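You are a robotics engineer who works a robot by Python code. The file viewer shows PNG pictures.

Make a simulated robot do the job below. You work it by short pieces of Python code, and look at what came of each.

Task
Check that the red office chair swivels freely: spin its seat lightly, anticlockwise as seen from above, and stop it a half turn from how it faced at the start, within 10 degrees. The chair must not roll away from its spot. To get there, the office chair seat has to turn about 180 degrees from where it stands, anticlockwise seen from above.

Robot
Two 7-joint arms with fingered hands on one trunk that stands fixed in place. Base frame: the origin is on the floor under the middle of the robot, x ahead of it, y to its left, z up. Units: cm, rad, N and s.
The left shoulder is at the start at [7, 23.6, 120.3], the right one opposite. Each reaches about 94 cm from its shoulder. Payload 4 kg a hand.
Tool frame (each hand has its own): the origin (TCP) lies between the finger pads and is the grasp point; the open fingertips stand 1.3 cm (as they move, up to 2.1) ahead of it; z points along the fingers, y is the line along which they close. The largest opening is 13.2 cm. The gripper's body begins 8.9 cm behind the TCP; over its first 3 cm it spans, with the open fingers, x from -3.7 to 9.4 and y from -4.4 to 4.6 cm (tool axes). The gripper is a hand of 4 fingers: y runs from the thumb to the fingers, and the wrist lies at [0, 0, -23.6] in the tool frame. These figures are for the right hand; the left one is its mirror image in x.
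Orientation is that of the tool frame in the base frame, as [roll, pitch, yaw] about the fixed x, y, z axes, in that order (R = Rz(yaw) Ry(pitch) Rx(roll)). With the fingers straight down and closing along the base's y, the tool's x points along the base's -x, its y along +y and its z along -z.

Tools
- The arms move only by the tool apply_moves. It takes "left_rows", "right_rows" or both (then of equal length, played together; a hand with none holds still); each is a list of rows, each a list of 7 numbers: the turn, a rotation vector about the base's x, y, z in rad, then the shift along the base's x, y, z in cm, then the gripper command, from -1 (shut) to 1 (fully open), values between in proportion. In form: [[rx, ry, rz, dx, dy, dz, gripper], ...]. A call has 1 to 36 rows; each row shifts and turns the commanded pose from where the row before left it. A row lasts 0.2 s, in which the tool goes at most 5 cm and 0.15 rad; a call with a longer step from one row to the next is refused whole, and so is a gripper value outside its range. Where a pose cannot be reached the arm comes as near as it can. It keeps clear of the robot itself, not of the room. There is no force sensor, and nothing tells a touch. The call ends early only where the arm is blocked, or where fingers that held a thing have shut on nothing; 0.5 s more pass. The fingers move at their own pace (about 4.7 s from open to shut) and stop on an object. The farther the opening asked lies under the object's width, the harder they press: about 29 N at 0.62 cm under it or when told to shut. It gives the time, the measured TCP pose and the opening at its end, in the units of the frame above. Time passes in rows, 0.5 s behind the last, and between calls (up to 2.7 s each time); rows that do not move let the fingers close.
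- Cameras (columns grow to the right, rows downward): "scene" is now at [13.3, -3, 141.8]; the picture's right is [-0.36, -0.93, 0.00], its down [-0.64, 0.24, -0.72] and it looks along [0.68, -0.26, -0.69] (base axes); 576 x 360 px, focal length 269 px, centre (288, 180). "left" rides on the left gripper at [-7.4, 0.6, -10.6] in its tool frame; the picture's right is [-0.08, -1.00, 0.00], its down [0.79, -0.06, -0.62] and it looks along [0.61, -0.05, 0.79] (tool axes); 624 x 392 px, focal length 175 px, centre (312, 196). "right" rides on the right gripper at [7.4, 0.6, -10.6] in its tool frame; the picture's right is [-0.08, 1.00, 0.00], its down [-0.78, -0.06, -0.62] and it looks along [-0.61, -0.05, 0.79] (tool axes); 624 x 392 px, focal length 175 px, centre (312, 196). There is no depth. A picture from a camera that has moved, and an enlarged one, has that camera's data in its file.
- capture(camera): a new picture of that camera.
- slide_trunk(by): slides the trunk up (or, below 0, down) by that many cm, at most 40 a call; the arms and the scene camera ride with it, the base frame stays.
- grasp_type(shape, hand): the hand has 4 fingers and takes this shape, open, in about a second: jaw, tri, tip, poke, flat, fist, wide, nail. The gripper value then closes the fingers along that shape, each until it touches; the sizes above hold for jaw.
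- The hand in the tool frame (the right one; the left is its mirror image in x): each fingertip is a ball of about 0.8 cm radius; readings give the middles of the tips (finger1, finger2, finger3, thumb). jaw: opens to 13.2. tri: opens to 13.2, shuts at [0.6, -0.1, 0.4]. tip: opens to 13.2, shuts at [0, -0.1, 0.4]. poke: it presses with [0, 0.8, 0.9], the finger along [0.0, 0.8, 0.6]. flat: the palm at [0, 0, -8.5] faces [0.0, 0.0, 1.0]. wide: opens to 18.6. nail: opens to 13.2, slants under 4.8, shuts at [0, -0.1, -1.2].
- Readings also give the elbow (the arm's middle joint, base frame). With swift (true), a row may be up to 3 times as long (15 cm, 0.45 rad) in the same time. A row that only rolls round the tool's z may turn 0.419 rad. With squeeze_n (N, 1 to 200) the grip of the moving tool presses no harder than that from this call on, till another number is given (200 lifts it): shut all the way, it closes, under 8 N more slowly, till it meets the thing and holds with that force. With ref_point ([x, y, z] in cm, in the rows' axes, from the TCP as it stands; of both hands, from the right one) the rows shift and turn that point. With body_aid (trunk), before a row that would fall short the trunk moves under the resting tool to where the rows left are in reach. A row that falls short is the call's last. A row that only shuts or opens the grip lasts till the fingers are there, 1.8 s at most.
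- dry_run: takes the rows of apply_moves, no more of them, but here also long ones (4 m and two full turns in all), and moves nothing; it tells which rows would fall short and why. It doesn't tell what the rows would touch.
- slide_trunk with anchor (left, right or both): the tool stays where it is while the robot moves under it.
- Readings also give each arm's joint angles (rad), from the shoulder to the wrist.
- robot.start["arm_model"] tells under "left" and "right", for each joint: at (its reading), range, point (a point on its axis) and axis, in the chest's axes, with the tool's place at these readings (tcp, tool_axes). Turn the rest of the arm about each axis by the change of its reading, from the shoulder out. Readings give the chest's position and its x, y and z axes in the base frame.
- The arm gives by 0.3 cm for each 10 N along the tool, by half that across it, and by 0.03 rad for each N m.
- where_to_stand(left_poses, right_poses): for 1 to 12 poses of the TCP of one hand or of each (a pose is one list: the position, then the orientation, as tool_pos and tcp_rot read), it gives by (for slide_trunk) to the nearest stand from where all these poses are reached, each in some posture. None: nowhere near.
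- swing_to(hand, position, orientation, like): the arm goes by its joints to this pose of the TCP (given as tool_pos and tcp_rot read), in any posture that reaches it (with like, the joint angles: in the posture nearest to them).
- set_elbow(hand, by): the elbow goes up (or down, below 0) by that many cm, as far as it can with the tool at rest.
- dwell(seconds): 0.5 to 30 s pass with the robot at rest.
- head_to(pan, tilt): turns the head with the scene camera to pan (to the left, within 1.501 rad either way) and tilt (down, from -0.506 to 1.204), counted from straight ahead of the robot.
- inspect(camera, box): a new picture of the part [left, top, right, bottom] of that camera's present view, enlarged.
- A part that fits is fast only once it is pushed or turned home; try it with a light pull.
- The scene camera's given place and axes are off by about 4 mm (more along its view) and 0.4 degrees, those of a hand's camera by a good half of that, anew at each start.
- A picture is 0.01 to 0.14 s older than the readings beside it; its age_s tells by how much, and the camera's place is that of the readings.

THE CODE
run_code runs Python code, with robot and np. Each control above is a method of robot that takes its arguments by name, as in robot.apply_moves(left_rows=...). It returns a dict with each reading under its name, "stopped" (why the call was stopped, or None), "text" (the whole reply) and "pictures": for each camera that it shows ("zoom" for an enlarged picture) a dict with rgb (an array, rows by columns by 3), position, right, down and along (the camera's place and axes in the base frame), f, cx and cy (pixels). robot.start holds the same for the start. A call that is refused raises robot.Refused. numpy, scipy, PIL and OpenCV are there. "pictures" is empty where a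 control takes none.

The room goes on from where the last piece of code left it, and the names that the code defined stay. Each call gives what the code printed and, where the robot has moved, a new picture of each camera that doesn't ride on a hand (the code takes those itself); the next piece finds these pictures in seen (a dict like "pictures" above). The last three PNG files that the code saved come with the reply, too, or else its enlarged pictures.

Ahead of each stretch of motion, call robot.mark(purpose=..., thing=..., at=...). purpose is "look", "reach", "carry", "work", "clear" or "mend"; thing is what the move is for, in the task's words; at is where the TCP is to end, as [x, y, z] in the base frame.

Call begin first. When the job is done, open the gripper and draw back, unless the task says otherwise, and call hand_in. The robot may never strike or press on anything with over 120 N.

Request:
begin()

```text
The code runs in /workdir/runs/start0.
clock: 0.0
left_tool_pos: [57.79, 30.75, 118.31]
left_tcp_rot: [-3.141, -0.002, -3.139]
left_grip_width: 13.19
left_shape: jaw
left_fingertips: [[-2.31, 7.39, 0.45], [0.04, 7.34, 0.55], [2.28, 7.37, 0.51], [-0.03, -7.61, 0.36]]
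left_joint angles: [2.466, -0.211, 2.292, 1.285, 1.461, 0.949, -0.794]
left_elbow: [29.96, 18.5, 145.82]
right_tool_pos: [48.61, -21.45, 115.03]
right_tcp_rot: [3.138, 0.004, -3.14]
right_grip_width: 13.18
right_shape: jaw
right_fingertips: [[2.28, 7.42, 0.52], [0.01, 7.39, 0.53], [-2.3, 7.34, 0.49], [-0.03, -7.49, 0.35]]
right_joint angles: [-0.6, 2.553, 1.019, 1.813, -1.461, 0.757, 1.044]
right_elbow: [25.34, -40.23, 144.6]
trunk travel left (down, up): [-68.2, 25.8]
chest position: [0.42, -0.04, 120.26]
chest axes: [[1.0, 0.0, -0.0035], [0.0, 1.0, 0.0003], [0.0035, -0.0003, 1.0]]
head pan, tilt: [-0.363, 0.757]
at 0 s; pictures: scene
```

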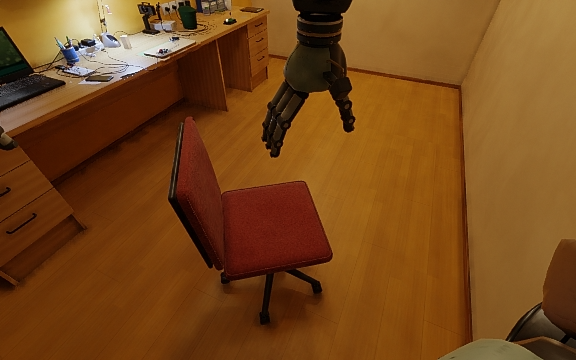

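```python
from PIL import Image
import json
print(robot.start.keys())
print(robot.start['arm_model'])
def pr(p): print({k:(np.round(v,4).tolist() if k!='rgb' else v.shape) for k,v in p.items()})
S0=robot.capture(camera='scene')['pictures']['scene']; pr(S0)
z=robot.inspect(camera='scene',box=[130,100,370,340]); Z0=z['pictures']['zoom']; pr(Z0)
Image.fromarray(Z0['rgb']).save('z0.png')
L0=robot.capture(camera='left')['pictures']['left']; pr(L0)
R0=robot.capture(camera='right')['pictures']['right']; pr(R0)
Image.fromarray(L0['rgb']).resize((1248,784),Image.LANCZOS).save('l0.png')
Image.fromarray(R0['rgb']).resize((1248,784),Image.LANCZOS).save('r0.png')
```

```text
dict_keys(['stopped', 'text', 'clock', 'left_tool_pos', 'left_tcp_rot', 'left_grip_width', 'left_shape', 'left_fingertips', 'left_joint angles', 'left_elbow', 'right_tool_pos', 'right_tcp_rot', 'right_grip_width', 'right_shape', 'right_fingertips', 'right_joint angles', 'right_elbow', 'trunk travel left (down, up)', 'chest position', 'chest axes', 'head pan, tilt', 'pictures', 'arm_model'])
{'left': {'at': [2.46667, -0.21084, 2.29092, 1.28439, 1.46102, 0.94981, -0.79395], 'range': [[-1.15192, 2.96706], [-0.40143, 2.56563], [-2.56563, 2.56563], [0.03491, 2.51327], [-1.46608, 1.46608], [-2.00713, 2.00713], [-3.00197, 3.00197]], 'point': [[6.58, 16.26, 0.05], [6.58, 23.58, 0.04], [12.91, 21.4, 8.02], [29.63, 18.63, 25.74], [52.24, 35.44, 26.64], [56.82, 30.97, 22.1], [56.85, 30.97, 16.6]], 'axis': [[0.0, -1.0, 0.0003], [-0.783, 0.0002, 0.6221], [-0.6083, 0.2091, -0.7657], [-0.5027, 0.645, 0.5756], [-0.41, 0.4082, -0.8156], [0.7014, 0.7128, 0.0042], [-0.0058, -0.0002, 1.0]], 'slides': [False, False, False, False, False, False, False], 'tcp': [56.95, 30.97, -1.53], 'tool_axes': [[-1.0, 0.0006, -0.0058], [0.0006, 1.0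, 0.0002], [0.0058, 0.0002, -1.0]]}, 'right': {'at': [-0.5997, 2.55429, 1.01945, 1.81305, -1.46154, 0.758, 1.04301], 'range': [[-1.15192, 2.96706], [-0.40143, 2.56563], [-2.56563, 2.56563], [0.03491, 2.51327], [-1.46608, 1.46608], [-2.00713, 2.00713], [-3.00197, 3.00197]], 'point': [[6.58, -16.19, 0.06], [6.58, -23.52, 0.06], [11.45, -29.29, 7.24], [25.0, -40.54, 24.29], [42.81, -18.68, 24.45], [47.52, -21.38, 18.78], [47.57, -21.36, 13.28]], 'axis': [[0.0, -1.0, 0.0003], [-0.8275, 0.0002, 0.5615], [0.4674, -0.554, 0.6889], [-0.5418, 0.4363, 0.7184], [0.6214, -0.3677, 0.6919], [0.5035, 0.864, 0.0069], [0.0088, 0.0029, -1.0]], 'slides': [False, False, False, False, False, False, False], 'tcp': [47.73, -21.31, -4.85], 'tool_axes': [[-1.0, -0.0001, -0.0088], [-0.0001, 1.0, 0.0029], [0.0088, 0.0029, -1.0]]}}
{'position': [13.3, -3.0, 141.8], 'right': [-0.3555, -0.9347, 0.001], 'down': [-0.6443, 0.2443, -0.7247], 'along': [0.6771, -0.2583, -0.6891], 'f': 268.9, 'cx': 288.0, 'cy': 180.0, 'age_s': 0.045, 'rgb': (360, 576, 3)}
{'position': [13.3, -3.0, 141.8], 'right': [-0.3555, -0.9347, 0.001], 'down': [-0.6443, 0.2443, -0.7247], 'along': [0.6771, -0.2583, -0.6891], 'f': 403.3, 'cx': 345.0, 'cy': 120.0, 'age_s': 0.045, 'rgb': (360, 576, 3)}
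{'position': [65.1, 31.4, 128.9], 'right': [0.0763, -0.997, -0.0006], 'down': [-0.7849, -0.0604, 0.6166], 'along': [-0.6148, -0.0466, -0.7873], 'f': 174.9, 'cx': 312.0, 'cy': 196.0, 'age_s': 0.03, 'rgb': (392, 624, 3)}
{'position': [41.17, -20.92, 125.63], 'right': [0.0777, 0.997, 0.0036], 'down': [0.7836, -0.0632, 0.618], 'along': [0.6164, -0.0451, -0.7861], 'f': 174.9, 'cx': 312.0, 'cy': 196.0, 'age_s': 0.026, 'rgb': (392, 624, 3)}
at 0 s; pictures: z0.png, l0.png, r0.png
```

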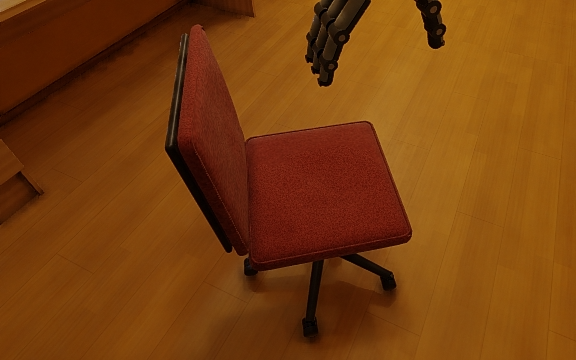

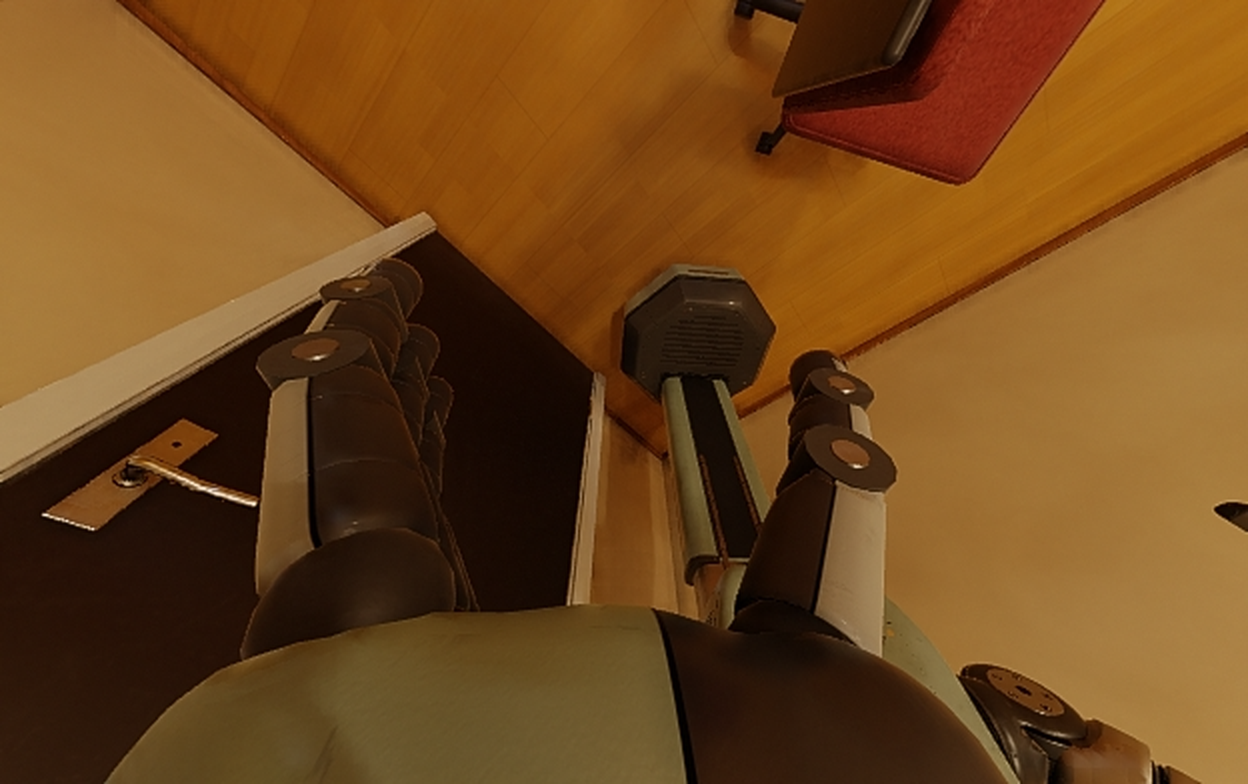

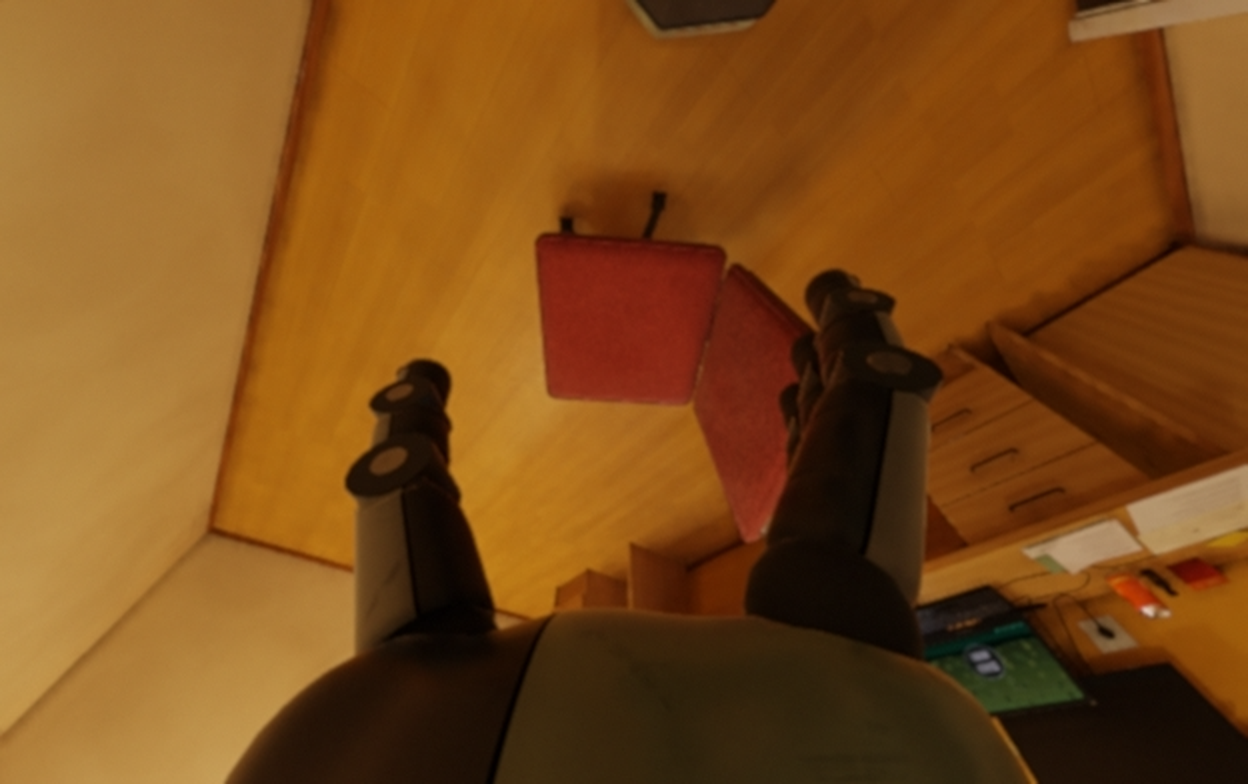

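```python
def zoom(cam,box,name,scale=2,gamma=0.7):
    p=robot.inspect(camera=cam,box=box)['pictures']['zoom']
    im=(255*(p['rgb']/255.)**gamma).astype(np.uint8)
    h,w=im.shape[:2]
    Image.fromarray(im).resize((w*scale,h*scale),Image.LANCZOS).save(name)
    p=dict(p); p['scale']=scale
    return p
ZS=zoom('scene',[100,110,420,330],'zs.png')
ZR=zoom('right',[230,80,470,280],'zr.png')
ZL=zoom('left',[350,0,570,110],'zl.png')
for p in (ZS,ZR,ZL): pr(p)
```

```text
{'position': [13.3, -3.0, 141.8], 'right': [-0.3555, -0.9347, 0.001], 'down': [-0.6443, 0.2443, -0.7247], 'along': [0.6771, -0.2583, -0.6891], 'f': 440.0, 'cx': 333.8, 'cy': 114.5, 'age_s': 0.045, 'rgb': (360, 576, 3), 'scale': 2}
{'position': [41.17, -20.92, 125.63], 'right': [0.0777, 0.997, 0.0036], 'down': [0.7836, -0.0632, 0.618], 'along': [0.6164, -0.0451, -0.7861], 'f': 342.9, 'cx': 237.5, 'cy': 227.4, 'age_s': 0.026, 'rgb': (392, 624, 3), 'scale': 2}
{'position': [65.1, 31.4, 128.9], 'right': [0.0763, -0.997, -0.0006], 'down': [-0.7849, -0.0604, 0.6166], 'along': [-0.6148, -0.0466, -0.7873], 'f': 496.2, 'cx': -107.8, 'cy': 555.9, 'age_s': 0.03, 'rgb': (392, 624, 3), 'scale': 2}
at 0 s; pictures: zs.png, zr.png, zl.png
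```

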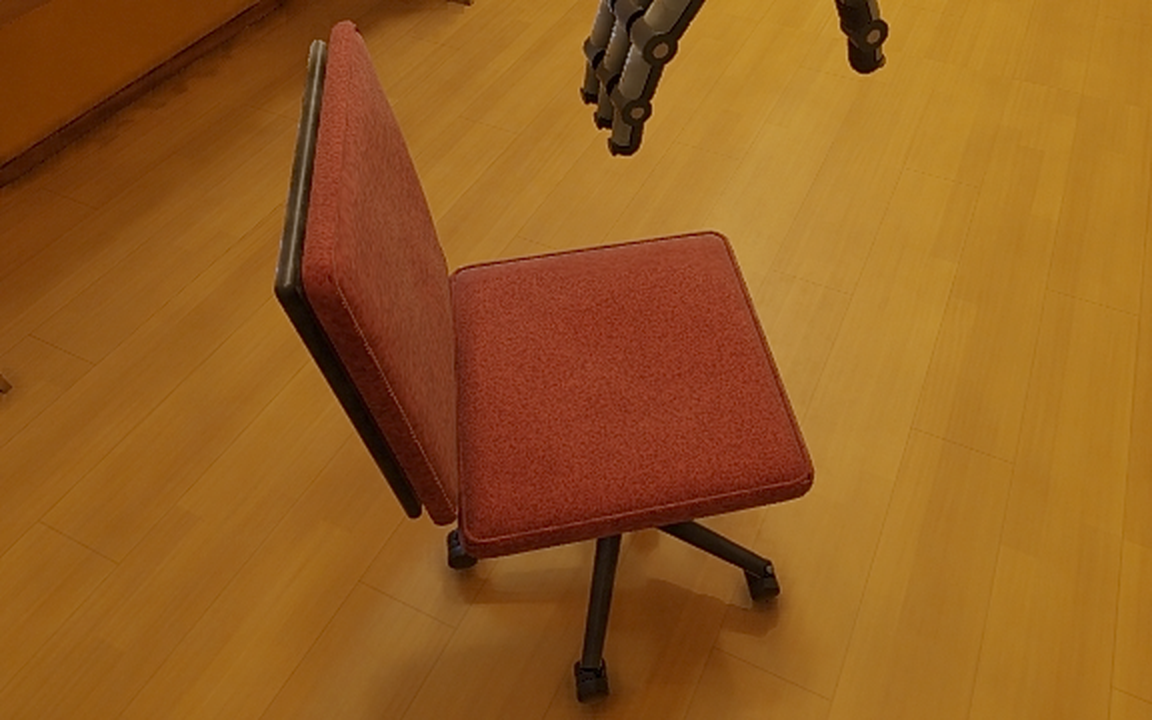

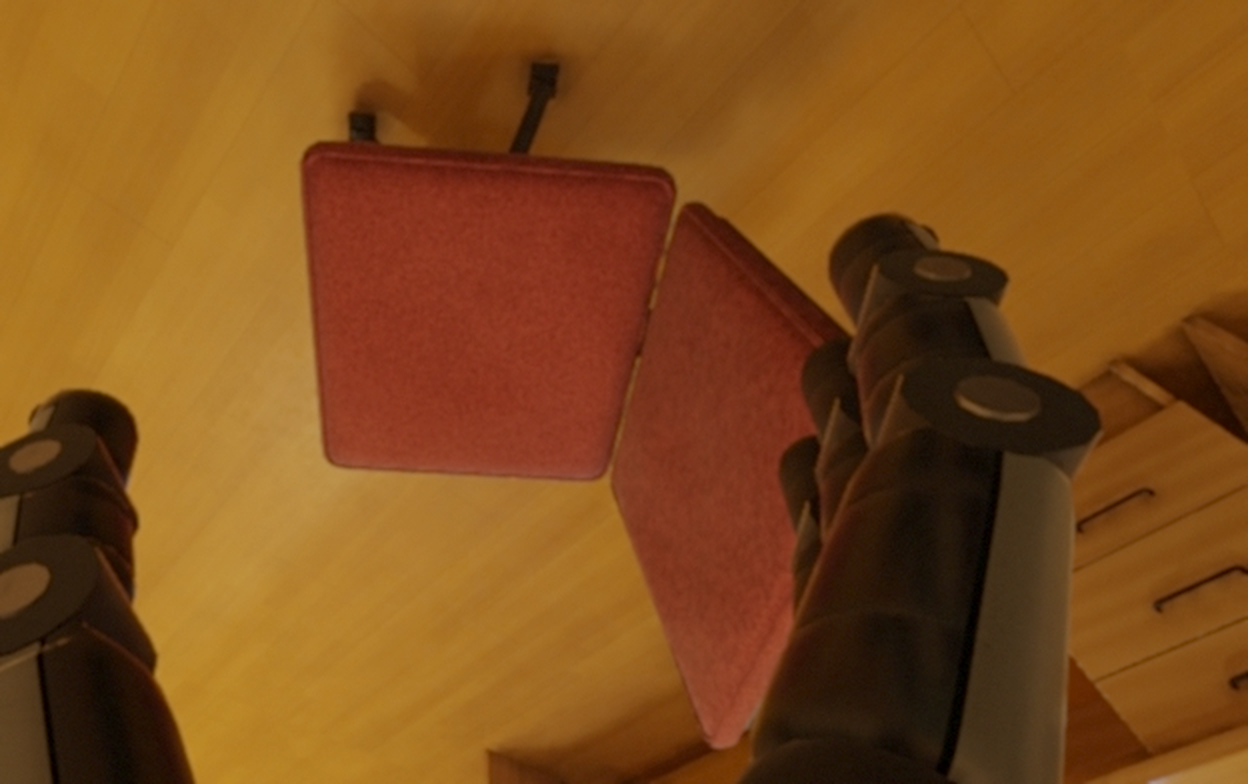

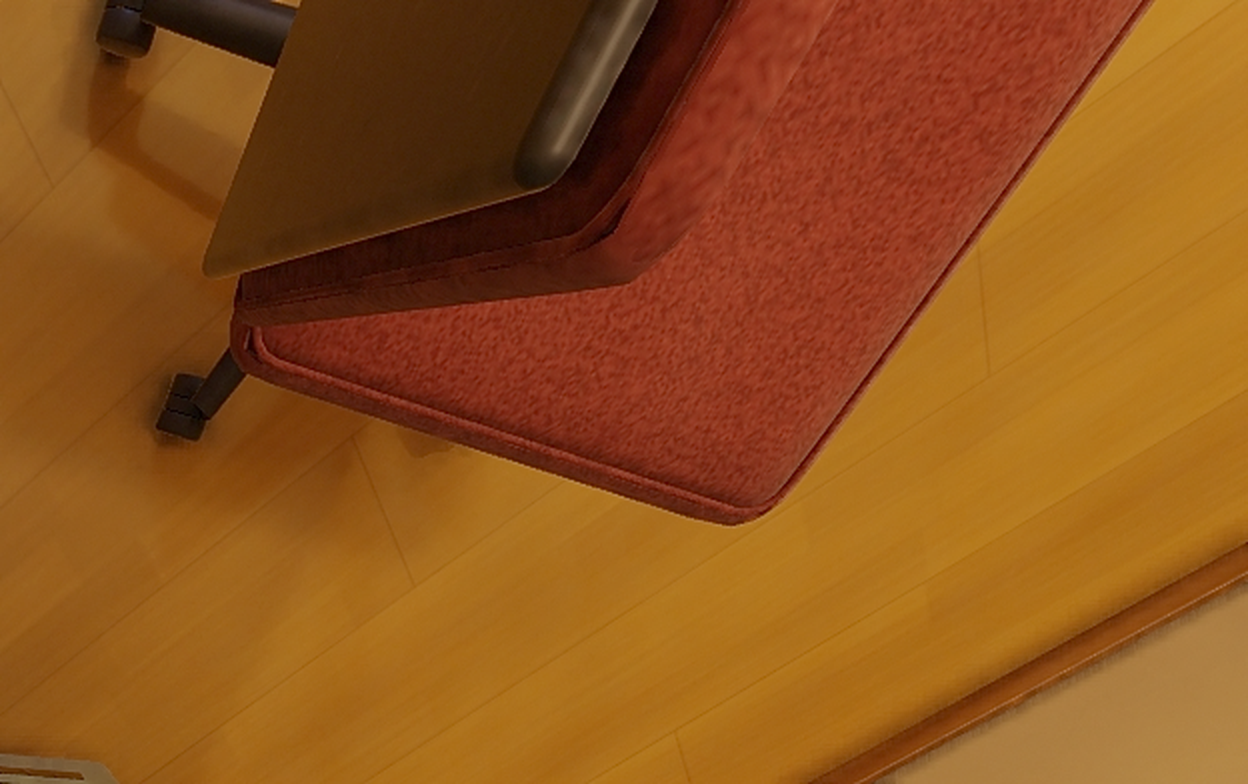

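```python
def ray(p,u,v):
    s=p.get('scale',1)
    u=u/s; v=v/s
    d=np.array(p['along'])+np.array(p['right'])*(u-p['cx'])/p['f']+np.array(p['down'])*(v-p['cy'])/p['f']
    return np.array(p['position'],float),d/np.linalg.norm(d)
def tri(*obs):
    A=np.zeros((3,3));b=np.zeros(3);rs=[]
    for p,u,v in obs:
        o,d=ray(p,u,v);M=np.eye(3)-np.outer(d,d);A+=M;b+=M@o;rs.append((o,M))
    X=np.linalg.solve(A,b)
    return np.round(X,1),[round(float(np.linalg.norm(M@(X-o))),2) for o,M in rs]
def onz(p,u,v,z):
    o,d=ray(p,u,v);return np.round(o+d*(z-o[2])/d[2],1)
def proj(p,X):
    d=np.array(X,float)-np.array(p['position']);s=p.get('scale',1)
    zz=d@np.array(p['along'])
    return np.stack([(p['cx']+p['f']*(d@np.array(p['right']))/zz)*s,(p['cy']+p['f']*(d@np.array(p['down']))/zz)*s],-1)
print('seat near front',tri((ZS,811,476),(ZR,308,158),(ZL,762,513)))
print('seat near back',tri((ZS,468,543),(ZR,671,184),(ZL,254,352)))
print('seat far front',tri((ZS,722,233),(ZR,328,464)))
print('seat far back',tri((ZS,455,271),(ZR,606,477)))
print('back top far',tri((ZS,347,22),(ZR,716,746)))
print('back top near',tri((ZS,322,280),(ZL,625,265)))
print('plate top near',tri((ZS,286,291),(ZL,540,170)))
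print('plate bottom near',tri((ZS,414,516),(ZL,210,272)))
print('back bottom near',tri((ZS,445,522),(ZR,692,205),(ZL,238,318)))
print('caster1',tri((ZS,592,683),(ZR,543,78),(ZL,182,408)))
print('caster2',tri((ZS,763,585),(ZR,362,125)))
print('caster3',tri((ZS,460,553),(ZL,125,30)))
for u,v in[(592,683),(763,585),(460,553)]:print(onz(ZS,u,v,2.7))
```

```text
seat near front (array([ 60.6, -40.3,  45.3]), [0.32, 0.48, 0.33])
seat near back (array([66.7,  0.4, 45.6]), [0.8, 0.66, 0.24])
seat far front (array([106.6, -48.4,  42.5]), [0.33, 0.33])
seat far back (array([109.7,  -5.9,  46.1]), [0.29, 0.29])
back top far (array([113.3,  -0.4,  87.4]), [0.26, 0.26])
back top near (array([68.8,  5.9, 89.4]), [0.24, 0.24])
plate top near (array([70.7,  9. , 87.7]), [0.03, 0.03])
plate bottom near (array([70. ,  5.9, 49.8]), [0.12, 0.12])
back bottom near (array([68.6,  2.5, 47.8]), [0.71, 0.73, 0.48])
caster1 (array([ 62.5, -10.5,   1.7]), [0.7, 0.68, 0.25])
caster2 (array([ 67.9, -41.3,  -0.7]), [0.54, 0.54])
caster3 (array([87.5,  4.3,  6.5]), [0.05, 0.05])
[62.4 -9.8  2.7]
[ 66.8 -39.9   2.7]
[89.5  4.6  2.7]
at 0 s; pictures: none, as the robot has not moved
```

```python
ZB0=zoom('scene',[205,255,335,335],'zb.png',gamma=0.55)
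ZT0=zoom('scene',[120,110,280,210],'zt.png',gamma=0.6)
ZH0=zoom('scene',[220,50,400,165],'zh.png',gamma=0.55)
```

```text
at 0 s; pictures: zb.png, zt.png, zh.png
```

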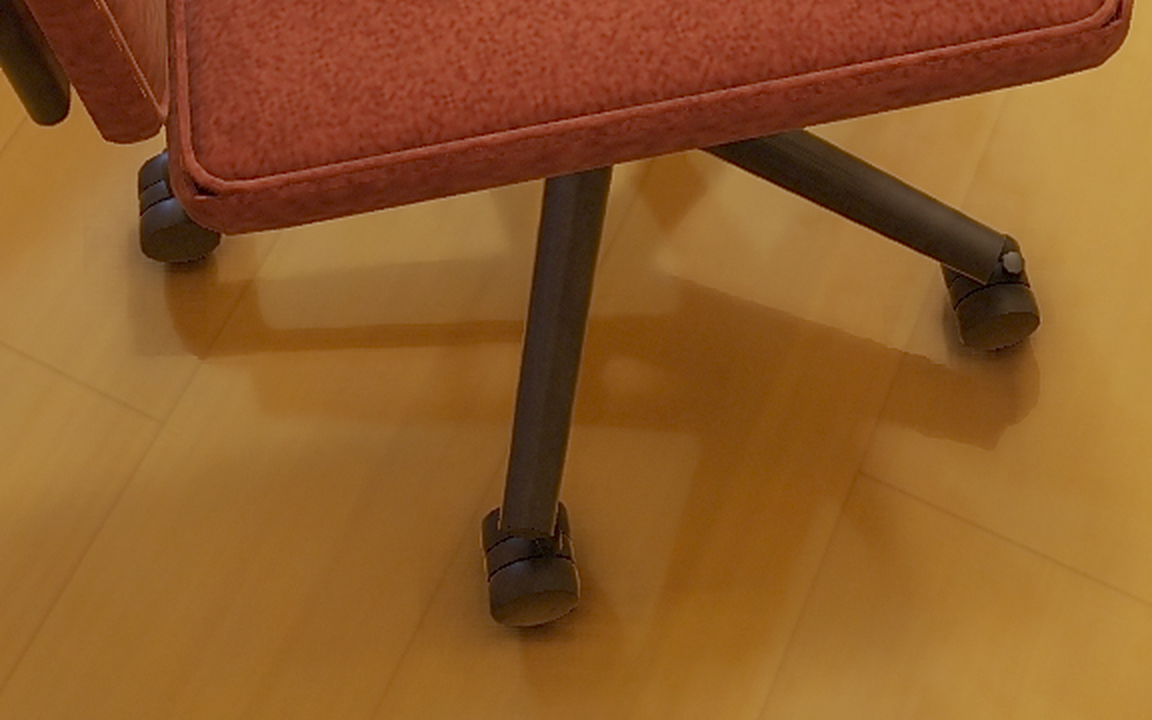

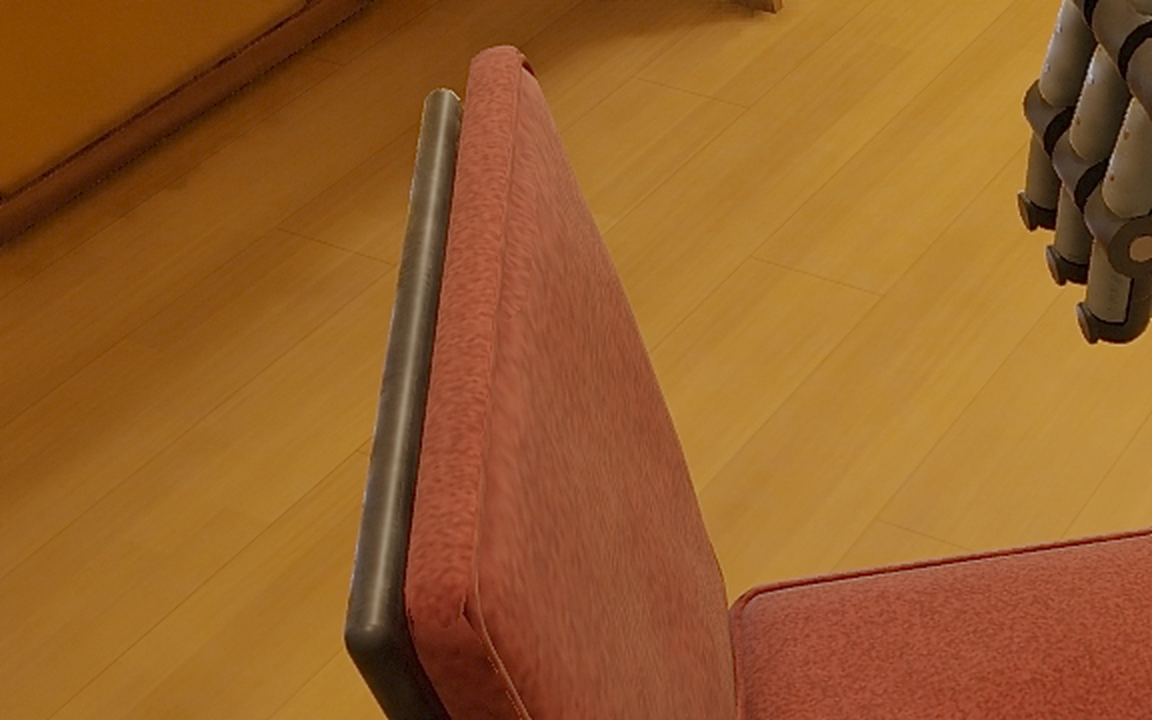

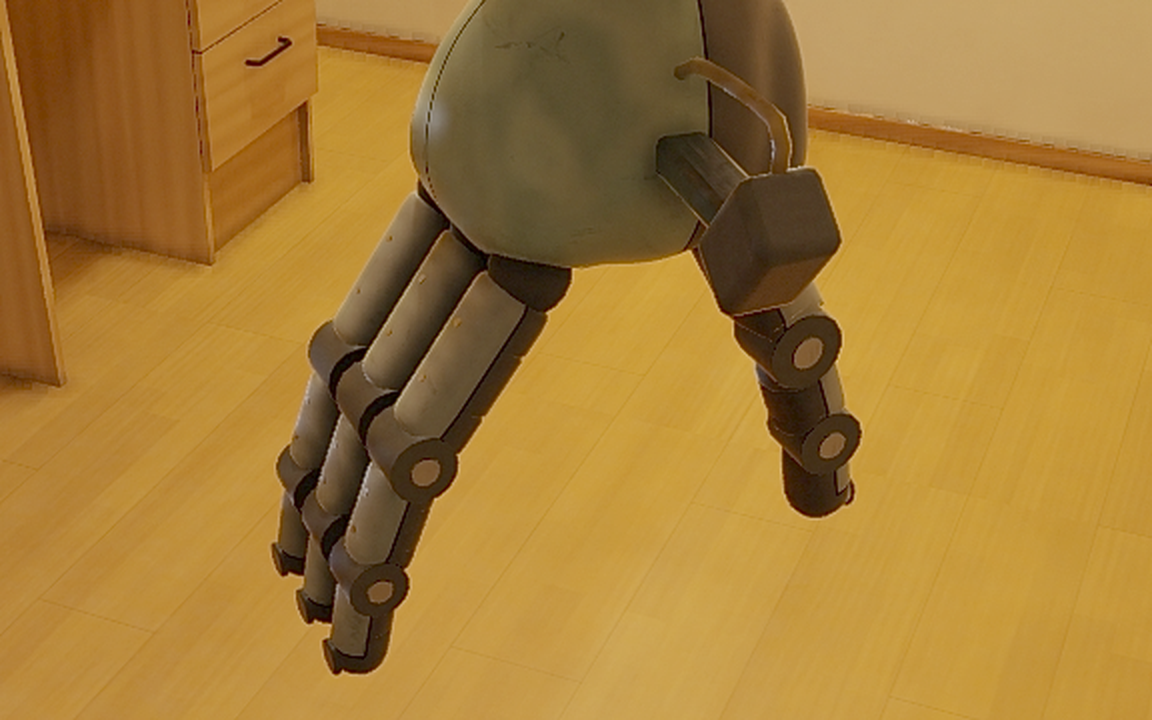

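```python
from scipy.optimize import least_squares
from scipy.spatial.transform import Rotation as Rot
# finger joint positions in the tool frame
tcp=np.array(robot.start['right_tool_pos'])
def onx(p,u,v,x):
    o,d=ray(p,u,v);return o+d*(x-o[0])/d[0]
for n,(u,v),x in [('f pip',(426,471),3.3),('f dip',(380,592),3.2),('f tip',(358,648),2.3),('f mcp',(530,280),2.3),('t pip',(808,353),1.1),('t dip',(832,445),1.0),('t tip',(815,488),0)]:
    X=onx(ZH0,u,v,tcp[0]-x)-tcp; print(n,np.round([X[1],-X[2]],1))
# legs
for z in (7,8,9):
    a1,a2=onz(ZB0,528,525,z)[:2],onz(ZB0,579,175,z+2)[:2]
    b1,b2=onz(ZB0,995,260,z)[:2],onz(ZB0,755,140,z+2)[:2]
    t=np.linalg.solve(np.c_[a2-a1,-(b2-b1)],b1-a1)
    print(z,a1,b1,a1+t[0]*(a2-a1),np.degrees(np.arctan2(*(a1-a2)[::-1])),np.degrees(np.arctan2(*(b1-b2)[::-1])))
for z in (86.5,87.7,89):
    print('plate top',onz(ZT0,368,630,z),onz(ZT0,442,96,z))
for z in (88.5,89.5,90.5):
    print('cushion top',onz(ZT0,408,600,z),onz(ZT0,468,600,z),onz(ZT0,472,58,z),onz(ZT0,522,54,z))
# seat piping fit
edges={'near':[(ZS,520,534),(ZS,760,488),(ZB0,260,182),(ZB0,1060,33),(ZR,350,155),(ZR,630,177),(ZL,300,374),(ZL,700,504)],
'front':[(ZS,733,260),(ZS,805,455),(ZR,305,200),(ZR,323,430),(ZL,800,475),(ZL,1130,22)],
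'far':[(ZS,480,266),(ZS,700,234),(ZT0,780,587),(ZT0,1140,533),(ZR,360,467),(ZR,580,478)],
'back':[(ZB0,181,30),(ZB0,186,140),(ZR,668,220),(ZR,616,430),(ZT0,733,660)]}
def res(q,show=False):
    cx,cy,h,w,d,z=q
    f=np.array([np.cos(h),np.sin(h)]);l=np.array([-f[1],f[0]])
    r=[]
    for k,L in edges.items():
        for p,u,v in L:
            o,dd=ray(p,u,v);X=(o+dd*(z-o[2])/dd[2])[:2]-[cx,cy]
            r.append({'near':X@l+w/2,'far':X@l-w/2,'front':X@f-d/2,'back':X@f+d/2}[k])
    return np.array(r)
s=least_squares(res,[86,-23,np.radians(-98),45,42,45]);print(s.x,np.degrees(s.x[2]),np.round(s.fun,1))
```

```text
f pip [ 6.6 -5.4]
f dip [ 7.7 -2.2]
f tip [8.1 0.1]
f mcp [ 3.6 -9.2]
t pip [-5.  -5.1]
t dip [-6.3 -2. ]
t tip [-6.7  0. ]
7 [ 63.1 -10.1] [ 67.6 -40. ] [ 86.21390003 -21.72453452] 153.30108042279502 -135.5256346064576
8 [ 62.8 -10.1] [ 67.2 -39.7] [ 85.64725757 -21.59122422] 153.29949805986044 -135.53050131667376
9 [ 62.4 -10. ] [ 66.8 -39.5] [ 85.11304348 -21.35652174] 153.43494882292202 -135.2664900760584
plate top [72.6  9.3 86.5] [111.6   3.3  86.5]
plate top [71.3  9.  87.7] [109.4   3.1  87.7]
plate top [69.9  8.7 89. ] [107.1   3.   89. ]
cushion top [71.5  7.3 88.5] [70.7  5.2 88.5] [111.3   1.2  88.5] [110.8  -1.3  88.5]
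cushion top [70.4  7.2 89.5] [69.6  5.1 89.5] [109.5   1.2  89.5] [109.   -1.3  89.5]
cushion top [69.3  7.  90.5] [68.6  4.9 90.5] [107.6   1.1  90.5] [107.1  -1.3  90.5]
[ 85.51876184 -23.19735919  -1.72518837  44.89070925  42.34608589
  45.43546283] -98.84601247675268 [ 0.2  0.2  0.2 -0.1  0.1  0.  -0.2 -0.4 -0.5 -0.6  0.6  0.5  0.  -0.1
  0.1  0.   0.2  0.3 -0.2 -0.5 -0.3 -0.3  0.7  0.6 -0.7]
at 0 s; pictures: none, as the robot has not moved
```

```python
w1,w2=onz(S0,466,335,0),onz(S0,459,92,0);print('wall',w1,w2)
print('wall R cam',onz(R0,165,5,0),onz(R0,108,262,0),'L cam',onz(L0,620,76,0),onz(L0,424,175,0))
C=np.array([85.6,-22.4]); TB0=np.radians(81.15)
F1=np.array([2.3,7.4,0.5]);F2=np.array([0,7.4,0.5]);F3=np.array([-2.3,7.4,0.5]);TH=np.array([0,-7.55,0.4])
def hand_pose(phi,Rf,z,lean,tilt,psi=0):
    # finger1 tip at azimuth phi, radius Rf, height z
    a=phi+psi
    er=np.array([np.cos(a),np.sin(a),0]);et=np.array([-np.sin(a),np.cos(a),0])
    R=np.c_[et,er,[0,0,-1]]
    R=Rot.from_rotvec(-er*tilt).as_matrix()@Rot.from_rotvec(et*lean).as_matrix()@R
    P=np.r_[C+Rf*np.array([np.cos(phi),np.sin(phi)]),z]
    return P-R@F1,R
def rows_from(poses,p0,R0,g=1):
    rows=[]
    for p,R in poses:
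        rows.append([*Rot.from_matrix(R@R0.T).as_rotvec(),*(p-p0),g]);p0,R0=p,R
    return [[float(x) for x in r] for r in rows]
def chairframe(X,th):
    a=TB0+th;d=X[:2]-C
    return np.round([d@[np.cos(a),np.sin(a)],d@[-np.sin(a),np.cos(a)],X[2]],1)
rad=np.radians
OFF=np.arctan2(16.5,30.2);RF=np.hypot(16.5,30.2)
def push_pose(th):
    u=np.clip(th/rad(130),0,1)
    return hand_pose(TB0+th+OFF,RF,84.0+1.0*u,rad(25),rad(40)*(1-u),rad(-20)*(1-u)+rad(-4)*u)
p0=np.array(robot.start['right_tool_pos']);R0m=Rot.from_euler('xyz',robot.start['right_tcp_rot']).as_matrix()
poses=[push_pose(rad(t)) for t in range(0,131,10)]
for t,(p,R) in zip(range(0,131,10),poses):
    W=p+R@[0,0,-23.6]
    print(t,np.round(p,1),'wrist',np.round(W,1),round(np.linalg.norm(W-[7,-23.6,120.3]),1),[chairframe(p+R@F,rad(t)).tolist() for F in (F1,F3,TH)])
r=robot.dry_run(right_rows=rows_from([(poses[0][0]+[-4,2,12],poses[0][1])]+poses,p0,R0m));print(r['text'])
```

```text
wall [ 22.3 -97.4   0. ] [ 221.3 -296.     0. ]
wall R cam [ 15.  -90.8   0. ] [ 226.4 -298.7    0. ] L cam [  71.3 -156.     0. ] [ -5.5 -70.    0. ]
0 [73.4  3.5 88.2] wrist [ 59.7  13.5 104.6] 66.3 [[30.2, 16.5, 84.0], [30.7, 13.0, 87.0], [16.5, 16.8, 90.4]]
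10 [69.4  1.  88.3] wrist [ 54.9   8.4 105.4] 59.5 [[30.2, 16.5, 84.1], [30.8, 12.9, 86.8], [16.5, 16.2, 90.6]]
20 [66.  -2.  88.4] wrist [ 51.2   2.7 106.2] 53.3 [[30.2, 16.5, 84.2], [30.9, 12.8, 86.7], [16.6, 15.5, 90.8]]
30 [63.  -5.5 88.5] wrist [ 48.4  -3.2 106.9] 48.0 [[30.2, 16.5, 84.2], [31.0, 12.6, 86.6], [16.7, 14.9, 90.9]]
40 [60.7 -9.4 88.5] wrist [ 46.6  -9.4 107.5] 44.0 [[30.2, 16.5, 84.3], [31.2, 12.5, 86.4], [16.8, 14.2, 91.1]]
50 [ 59.  -13.7  88.6] wrist [ 45.8 -15.5 108. ] 41.5 [[30.2, 16.5, 84.4], [31.3, 12.5, 86.3], [17.0, 13.6, 91.2]]
60 [ 58.  -18.1  88.6] wrist [ 45.8 -21.4 108.5] 40.6 [[30.2, 16.5, 84.5], [31.4, 12.4, 86.2], [17.2, 13.0, 91.3]]
70 [ 57.8 -22.6  88.7] wrist [ 46.6 -27.2 109. ] 41.4 [[30.2, 16.5, 84.5], [31.5, 12.3, 86.0], [17.3, 12.3, 91.3]]
80 [ 58.2 -27.   88.7] wrist [ 48.2 -32.6 109.3] 43.6 [[30.2, 16.5, 84.6], [31.6, 12.3, 85.8], [17.6, 11.7, 91.4]]
90 [ 59.3 -31.4  88.7] wrist [ 50.4 -37.7 109.6] 46.9 [[30.2, 16.5, 84.7], [31.7, 12.3, 85.7], [17.8, 11.1, 91.4]]
100 [ 61.1 -35.5  88.7] wrist [ 53.2 -42.4 109.8] 51.0 [[30.2, 16.5, 84.8], [31.8, 12.3, 85.5], [18.0, 10.5, 91.5]]
110 [ 63.5 -39.3  88.7] wrist [ 56.5 -46.7 109.9] 55.6 [[30.2, 16.5, 84.8], [31.9, 12.3, 85.3], [18.3, 9.9, 91.5]]
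120 [ 66.5 -42.6  88.6] wrist [ 60.2 -50.4 110. ] 60.5 [[30.2, 16.5, 84.9], [32.0, 12.3, 85.2], [18.6, 9.3, 91.4]]
130 [ 70.  -45.5  88.6] wrist [ 64.4 -53.7 110. ] 65.7 [[30.2, 16.5, 85.0], [32.1, 12.3, 85.0], [18.9, 8.8, 91.4]]
right hand would fall short: row 1, 2, 3, 4, 5, 6, 7, 15 (row 1: joint 2, 5 at its end (1 is at the shoulder); short by 36.0 cm and 0.785 rad; another posture of the arm reaches the last pose; with body_aid the robot looks for a place from which the rows are in reach)
right fingertips at the last pose, as now bent (base frame): [[68.1, -52.0, 85.1], [66.2, -50.7, 85.1], [64.3, -49.4, 85.1], [73.8, -39.6, 91.5]]
at 0 s; pictures: scene
```

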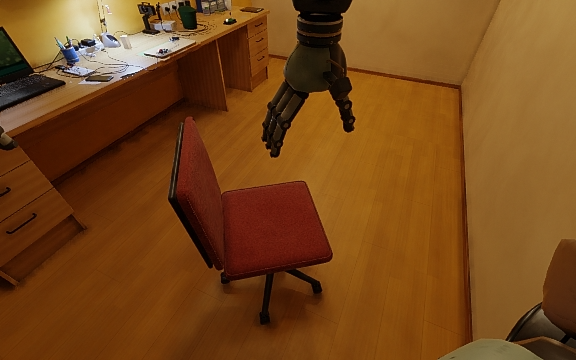

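```python
AM=robot.start['arm_model']
CH=np.array(robot.start['chest position']);CA=np.array(robot.start['chest axes']).T
def rv(a,t):
    K=np.array([[0,-a[2],a[1]],[a[2],0,-a[0]],[-a[1],a[0],0]]);return np.eye(3)+np.sin(t)*K+(1-np.cos(t))*K@K
MOD={h:dict(at=np.array(m['at']),rg=np.array(m['range']),pt=np.array(m['point']),ax=np.array(m['axis'])/np.linalg.norm(m['axis'],axis=1)[:,None],tcp=np.array(m['tcp']),R=np.array(m['tool_axes']).T) for h,m in AM.items()}
def fk(h,q,dz=0):
    m=MOD[h];R=np.eye(3);t=np.zeros(3);pts=[];axs=[]
    for i in range(7):
        pts.append(R@m['pt'][i]+t);axs.append(R@m['ax'][i])
        Ri=rv(m['ax'][i],q[i]-m['at'][i]);t=t+R@(m['pt'][i]-Ri@m['pt'][i]);R=R@Ri
    o=CH+[0,0,dz]
    return CA@(R@m['tcp']+t)+o,CA@R@m['R'],np.array(pts)@CA.T+o,np.array(axs)@CA.T
def ik(h,p,R,q0,dz=0,w=0.02,qref=None,marg=0.0):
    m=MOD[h];lo,hi=m['rg'][:,0]+marg,m['rg'][:,1]-marg
    qref=q0 if qref is None else qref
    def f(q):
        P,RR,_,_=fk(h,q,dz);return np.r_[P-p,30*Rot.from_matrix(RR@R.T).as_rotvec(),w*(q-qref)]
    def J(q):
        P,RR,pts,axs=fk(h,q,dz);return np.r_[np.cross(axs,P-pts).T,30*axs.T,w*np.eye(7)]
    s=least_squares(f,np.clip(q0,lo+1e-4,hi-1e-4),jac=J,bounds=(lo,hi),max_nfev=80)
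    return s.x,np.linalg.norm(s.fun[:6])
qR=np.array(robot.start['right_joint angles']);qL=np.array(robot.start['left_joint angles'])
print(fk('right',qR)[0],fk('right',qR)[2].round(1))
rng=np.random.default_rng(0)
for t in (0,60,130):
    p,R=push_pose(rad(t));print('th',t);n=0
    for k in range(25):
        m=MOD['right'];q,e=ik('right',p,R,rng.uniform(m['rg'][:,0],m['rg'][:,1]))
        if e<0.1 and n<9:n+=1;print(np.round(q,2),fk('right',q)[2][3].round(0))
```

```text
[ 48.16106127 -21.38716816 115.21697365] [[  7.  -16.2 120.3]
 [  7.  -23.6 120.3]
 [ 11.9 -29.3 127.4]
 [ 25.5 -40.6 144.4]
 [ 43.3 -18.8 144.5]
 [ 48.  -21.5 138.8]
 [ 48.1 -21.5 133.3]]
th 0
[ 1.37 -0.4  -1.36  0.37 -1.17 -1.11  0.67] [ 37.  -7. 115.]
[ 1.15 -0.24 -1.03  0.74 -0.78 -1.54  0.18] [ 38. -13. 108.]
[ 1.04 -0.19 -1.07  0.9  -0.15 -1.61 -0.39] [ 37. -14. 105.]
[ 1.23 -0.29 -1.1   0.59 -0.99 -1.42  0.42] [ 38. -11. 111.]
[ 1.27 -0.32 -1.14  0.54 -1.05 -1.36  0.48] [ 38. -10. 112.]
[ 1.08 -0.21 -1.03  0.85 -0.45 -1.6  -0.13] [ 37. -14. 106.]
[ 1.02 -0.23 -1.15  0.86  0.39 -1.6  -0.85] [ 36. -13. 104.]
[ 1.37 -0.4  -1.36  0.37 -1.17 -1.11  0.67] [ 37.  -7. 115.]
[ 1.25 -0.31 -1.12  0.56 -1.03 -1.39  0.46] [ 38. -10. 112.]
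th 60
[-1.05  2.47  0.7   2.08 -0.61 -0.37  0.14] [ 33. -44. 132.]
[ 0.94  0.79 -0.88  2.   -1.47 -0.69 -0.2 ] [ 29. -46. 106.]
[ 1.31  0.9  -1.39  2.04 -1.2  -0.56 -0.11] [ 30. -49. 115.]
[ 1.24  0.89 -1.3   2.03 -1.24 -0.58 -0.13] [ 30. -49. 113.]
[ 1.41  0.9  -1.52  2.04 -1.13 -0.53 -0.09] [ 31. -49. 117.]
[ 1.64  0.88 -1.81  2.06 -1.   -0.48 -0.03] [ 31. -48. 121.]
[ 0.4   0.29 -0.53  2.03  1.27 -1.88  3.  ] [ 23. -32.  90.]
[ 2.05  0.71 -2.37  2.08 -0.66 -0.38  0.12] [ 33. -44. 131.]
[-0.97  2.57  0.57  2.09 -0.5  -0.34  0.2 ] [ 33. -41. 135.]
th 130
[ 1.18  0.28  0.41  0.54  1.14 -1.74  0.61] [ 39. -34. 110.]
[ 1.16  0.28  0.4   0.58  1.11 -1.77  0.65] [ 38. -34. 110.]
[ 1.02  0.25  0.45  0.83  0.7  -1.84  1.04] [ 37. -33. 105.]
[ 1.4   0.33  0.72  0.2   1.29 -1.34  0.4 ] [ 39. -37. 117.]
[ 1.13  0.41  0.79  0.48 -1.19 -1.7   2.66] [ 36. -39. 109.]
[ 1.36  0.59  0.15  0.03 -1.26 -1.14  2.79] [ 36. -43. 117.]
[ 1.48  0.39  0.88  0.03  1.26 -1.14  0.42] [ 38. -39. 119.]
[ 1.85  0.73 -2.57  0.89 -0.5   0.88 -1.93] [ 34. -45. 125.]
[ 0.99  0.23  0.51  0.89  0.51 -1.85  1.2 ] [ 37. -33. 104.]
at 0 s; pictures: none, as the robot has not moved
```

```python
pL0=np.array(robot.start['left_tool_pos']);RL0=Rot.from_euler('xyz',robot.start['left_tcp_rot']).as_matrix()
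def pp(th,lean=25,tilt=0,psi=-4,z=85,Rf=None):
    return hand_pose(TB0+rad(th)+OFF,RF if Rf is None else Rf,z,rad(lean),rad(tilt),rad(psi))
def up(ps,d): return [(p+[0,0,d],R) for p,R in ps]
for dz in (0,10,18):
    for tl in (10,25):
        ps=[pp(-8,tilt=tl,z=97,Rf=RF+4)]+[pp(t,tilt=tl*(1-t/60)) for t in range(0,61,10)]
        r=robot.dry_run(left_rows=rows_from(up(ps,dz),pL0,RL0));print('L',dz,tl,r['text'].split('\n')[0])
    for tl in (0,-15):
        ps=[pp(55,z=97,tilt=15,Rf=RF+4)]+[pp(t,tilt=15+(tl-15)*(t-55)/80) for t in range(55,136,10)]
        r=robot.dry_run(right_rows=rows_from(up(ps,dz),p0,R0m));print('R',dz,tl,r['text'].split('\n')[0])
print(r.keys())
```

```text
L 0 10 left hand would fall short: row 1, 2, 3, 4, 5, 6, 7, 8 (row 1: joint 3, 5 at its end (1 is at the shoulder); short by 7.9 cm and 0.105 rad; the last pose is in reach with the trunk moved by 10.0 cm; with body_aid the robot looks for a place from which the rows are in reach)
L 0 25 left hand would fall short: row 2, 3, 4, 5, 6, 7, 8 (row 2: the arm would meet the robot's body; short by 10.8 cm and 0.105 rad; the last pose is in reach with the trunk moved by 10.0 cm; with body_aid the robot looks for a place from which the rows are in reach)
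R 0 0 right hand would fall short: row 2, 10 (row 2: joint 1, 2 at its end (1 is at the shoulder); short by 0.7 cm and 0.0 rad; another posture of the arm reaches the last pose; with body_aid the robot looks for a place from which the rows are in reach)
R 0 -15 right hand would fall short: row 2 (row 2: joint 1, 2 at its end (1 is at the shoulder); short by 0.7 cm and 0.0 rad; another posture of the arm reaches the last pose; with body_aid the robot looks for a place from which the rows are in reach)
L 10 10 left hand would fall short: row 1, 2, 3, 4, 5, 6, 7, 8 (row 1: joint 3, 5 at its end (1 is at the shoulder); short by 16.1 cm and 0.244 rad; the last pose is in reach with the trunk moved by 20.0 cm; with body_aid the robot looks for a place from which the rows are in reach)
L 10 25 left hand would fall short: row 2, 3, 4, 5, 6, 7, 8 (row 2: the arm would meet the robot's body; short by 10.0 cm and 0.105 rad; the last pose is in reach with the trunk moved by 20.0 cm; with body_aid the robot looks for a place from which the rows are in reach)
R 10 0 every row is in reach
R 10 -15 every row is in reach
L 18 10 left hand would fall short: row 1, 2, 3, 4, 5, 6, 7, 8 (row 1: joint 3, 5 at its end (1 is at the shoulder); short by 22.3 cm and 0.349 rad; the last pose is in reach with the trunk moved by 25.0 cm; with body_aid the robot looks for a place from which the rows are in reach)
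L 18 25 left hand would fall short: row 2, 3, 4, 5, 6, 7, 8 (row 2: the arm would meet the robot's body; short by 8.9 cm and 0.105 rad; the last pose is in reach with the trunk moved by 25.0 cm; with body_aid the robot looks for a place from which the rows are in reach)
R 18 0 right hand would fall short: row 1 (row 1: joint 2, 5 at its end (1 is at the shoulder); short by 8.1 cm and 0.89 rad; another posture of the arm reaches the last pose; with body_aid the robot looks for a place from which the rows are in reach)
R 18 -15 right hand would fall short: row 1 (row 1: joint 2, 5 at its end (1 is at the shoulder); short by 8.1 cm and 0.89 rad; another posture of the arm reaches the last pose; with body_aid the robot looks for a place from which the rows are in reach)
dict_keys(['stopped', 'text', 'right hand would fall short', 'right fingertips at the last pose, as now bent (base frame)', 'pictures'])
at 0 s; pictures: scene
```

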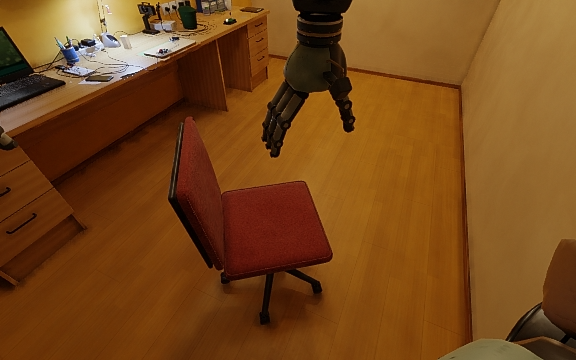

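```python
def interp(a,b,n):
    (p0,R0),(p1,R1)=a,b;w=Rot.from_matrix(R1@R0.T).as_rotvec()
    return [(p0+(p1-p0)*k/n,Rot.from_rotvec(w*k/n).as_matrix()@R0) for k in range(1,n+1)]
def track(h,ps,q,dz=0,show=False):
    es=[]
    for p,R in ps:
        q,e=ik(h,p,R,q,dz,w=0.3);es.append(e)
        if show:
            pts=fk(h,q,dz)[2];print(p.round(0),np.round(q,2),'elb',pts[3].round(0),'wr',pts[5].round(0),round(e,2))
    return q,max(es)
ps=[pp(-8,tilt=25,z=97,Rf=RF+4)];ps=interp((pL0,RL0),ps[0],5)+[pp(t,tilt=25*(1-t/60)) for t in range(0,61,10)]
track('left',ps,qL,0,True)
for dz in (0,-10):
  for lean in (0,12,25,40):
    for tl in (10,25,40):
        out=[]
        for psi in (-25,-4):
            a=pp(-8,lean,tl,psi,z=97,Rf=RF+4)
            ps=interp((pL0+[0,0,dz],RL0),a,4)+[pp(t,lean,tl-0.6*t,psi) for t in range(0,61,10)]
            q,e=track('left',ps,qL,dz);out.append((round(e,1),q.round(1).tolist()))
        print(dz,lean,tl,out)
```

```text
[ 62.  26. 115.] [ 2.4  -0.24  2.35  1.27  1.36  0.79 -0.79] elb [ 32.  17. 144.] wr [ 60.  28. 138.] 0.0
[ 66.  22. 111.] [ 2.34 -0.27  2.4   1.26  1.27  0.62 -0.79] elb [ 33.  16. 142.] wr [ 62.  26. 134.] 0.0
[ 71.  18. 108.] [ 2.26 -0.29  2.46  1.22  1.17  0.47 -0.78] elb [ 35.  15. 140.] wr [ 64.  23. 130.] 0.0
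[ 75.  13. 105.] [ 2.17 -0.3   2.53  1.14  1.06  0.33 -0.76] elb [ 36.  15. 137.] wr [ 67.  20. 126.] 0.0
[ 79.   9. 101.] [ 2.05 -0.3   2.57  1.02  0.95  0.21 -0.72] elb [ 38.  15. 133.] wr [ 69.  18. 121.] 0.0
[76.  4. 89.] [ 1.86 -0.4   2.57  1.03  0.79  0.07 -0.61] elb [ 39.  12. 127.] wr [ 68.  13. 109.] 2.84
[72.  2. 89.] [ 1.86 -0.4   2.57  1.    0.85  0.16 -0.39] elb [ 39.  12. 127.] wr [ 68.  12. 109.] 6.62
[68. -1. 89.] [ 1.82 -0.4   2.57  0.84  0.91  0.34 -0.08] elb [ 39.  12. 126.] wr [ 69.   9. 110.] 9.96
[65. -4. 89.] [ 1.55 -0.4   1.9   0.03  1.28  0.31  1.02] elb [ 40.  13. 119.] wr [ 66.  -3. 112.] 9.85
[62. -7. 89.] [ 1.54 -0.4   2.23  0.03  1.27  0.61  1.12] elb [ 40.  12. 117.] wr [ 65.  -5. 112.] 10.76
[ 60. -11.  89.] [ 1.53 -0.4   2.44  0.03  1.24  0.77  1.24] elb [ 40.  12. 117.] wr [ 65.  -7. 112.] 12.03
[ 59. -16.  89.] [ 1.51 -0.4   2.57  0.03  1.2   0.83  1.37] elb [ 39.  12. 116.] wr [ 65.  -7. 112.] 13.77
0 0 10 [(np.float64(3.5), [1.4, -0.4, 2.6, 0.0, 1.4, 0.6, 1.2]), (np.float64(3.4), [1.4, -0.4, 2.4, 0.0, 1.4, 0.4, 1.5])]
0 0 25 [(np.float64(6.3), [1.4, -0.4, 2.6, 0.0, 1.4, 0.7, 1.2]), (np.float64(4.0), [1.4, -0.4, 2.6, 0.0, 1.3, 0.8, 1.5])]
0 0 40 [(np.float64(11.0), [1.5, -0.4, 2.6, 0.0, 1.3, 0.9, 1.1]), (np.float64(8.8), [1.5, -0.4, 2.6, 0.0, 1.4, 0.9, 1.5])]
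0 12 10 [(np.float64(2.6), [1.4, -0.4, 2.5, 0.0, 1.3, 0.5, 1.2]), (np.float64(5.6), [1.4, -0.4, 2.3, 0.0, 1.3, 0.3, 1.5])]
0 12 25 [(np.float64(6.0), [1.5, -0.4, 2.6, 0.0, 1.3, 0.7, 1.1]), (np.float64(7.0), [1.5, -0.4, 2.6, 0.0, 1.3, 0.7, 1.5])]
0 12 40 [(np.float64(11.3), [1.5, -0.4, 2.6, 0.0, 1.3, 0.8, 1.1]), (np.float64(10.7), [1.5, -0.4, 2.6, 0.0, 1.3, 0.9, 1.5])]
0 25 10 [(np.float64(6.4), [1.4, -0.4, 2.3, 0.0, 1.3, 0.1, 1.2]), (np.float64(11.0), [1.5, -0.4, 2.2, 0.0, 1.2, 0.2, 1.6])]
0 25 25 [(np.float64(9.2), [1.5, -0.4, 2.6, 0.0, 1.2, 0.6, 1.0]), (np.float64(11.9), [1.5, -0.4, 2.5, 0.0, 1.2, 0.6, 1.4])]
0 25 40 [(np.float64(13.6), [1.5, -0.4, 2.6, 0.0, 1.2, 0.7, 1.0]), (np.float64(14.6), [1.5, -0.4, 2.6, 0.0, 1.2, 0.9, 1.4])]
0 40 10 [(np.float64(12.6), [1.6, -0.4, 2.6, 0.6, 1.2, -0.0, 0.6]), (np.float64(18.0), [1.7, -0.4, 2.6, 1.2, 1.2, -0.4, 0.4])]
0 40 25 [(np.float64(14.5), [1.5, -0.4, 2.4, 0.0, 1.2, 0.3, 1.0]), (np.float64(18.2), [1.5, -0.4, 2.4, 0.0, 1.1, 0.5, 1.4])]
0 40 40 [(np.float64(17.8), [1.5, -0.4, 2.5, 0.0, 1.1, 0.5, 0.9]), (np.float64(20.6), [1.5, -0.4, 2.5, 0.0, 1.1, 0.7, 1.3])]
-10 0 10 [(np.float64(5.7), [1.5, -0.4, 2.6, 0.0, 1.5, 0.5, 1.3]), (np.float64(4.9), [1.6, -0.4, 2.6, 0.1, 1.5, 0.5, 1.6])]
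-10 0 25 [(np.float64(7.5), [1.6, -0.4, 2.6, 0.0, 1.5, 0.7, 1.3]), (np.float64(5.0), [1.6, -0.4, 2.6, 0.0, 1.5, 0.7, 1.6])]
-10 0 40 [(np.float64(11.5), [1.6, -0.4, 2.6, 0.0, 1.5, 0.8, 1.3]), (np.float64(9.8), [1.6, -0.4, 2.6, 0.0, 1.5, 0.9, 1.6])]
-10 12 10 [(np.float64(4.2), [1.6, -0.4, 2.6, 0.0, 1.5, 0.5, 1.3]), (np.float64(5.7), [1.6, -0.4, 2.4, 0.0, 1.5, 0.4, 1.7])]
-10 12 25 [(np.float64(6.1), [1.6, -0.4, 2.6, 0.0, 1.5, 0.6, 1.3]), (np.float64(6.7), [1.6, -0.4, 2.6, 0.0, 1.5, 0.7, 1.6])]
-10 12 40 [(np.float64(11.1), [1.7, -0.4, 2.6, 0.0, 1.5, 0.8, 1.2]), (np.float64(10.5), [1.7, -0.4, 2.6, 0.0, 1.5, 0.9, 1.6])]
-10 25 10 [(np.float64(6.6), [1.6, -0.4, 2.4, 0.0, 1.4, 0.2, 1.3]), (np.float64(11.0), [1.7, -0.4, 2.3, 0.0, 1.4, 0.3, 1.7])]
-10 25 25 [(np.float64(8.9), [1.7, -0.4, 2.6, 0.0, 1.4, 0.6, 1.2]), (np.float64(11.3), [1.7, -0.4, 2.6, 0.0, 1.4, 0.7, 1.6])]
-10 25 40 [(np.float64(13.0), [1.7, -0.4, 2.6, 0.0, 1.4, 0.7, 1.2]), (np.float64(13.8), [1.7, -0.4, 2.6, 0.0, 1.5, 0.8, 1.6])]
-10 40 10 [(np.float64(12.7), [1.6, -0.4, 2.2, 0.0, 1.3, -0.0, 1.4]), (np.float64(19.0), [2.0, -0.4, 2.6, 1.1, 1.3, -0.1, 0.7])]
-10 40 25 [(np.float64(14.2), [1.7, -0.4, 2.5, 0.0, 1.3, 0.5, 1.2]), (np.float64(17.5), [1.7, -0.4, 2.5, 0.0, 1.3, 0.7, 1.6])]
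-10 40 40 [(np.float64(17.1), [1.7, -0.4, 2.6, 0.0, 1.3, 0.6, 1.1]), (np.float64(19.1), [1.8, -0.4, 2.6, 0.0, 1.4, 0.8, 1.5])]
at 0 s; pictures: none, as the robot has not moved
```

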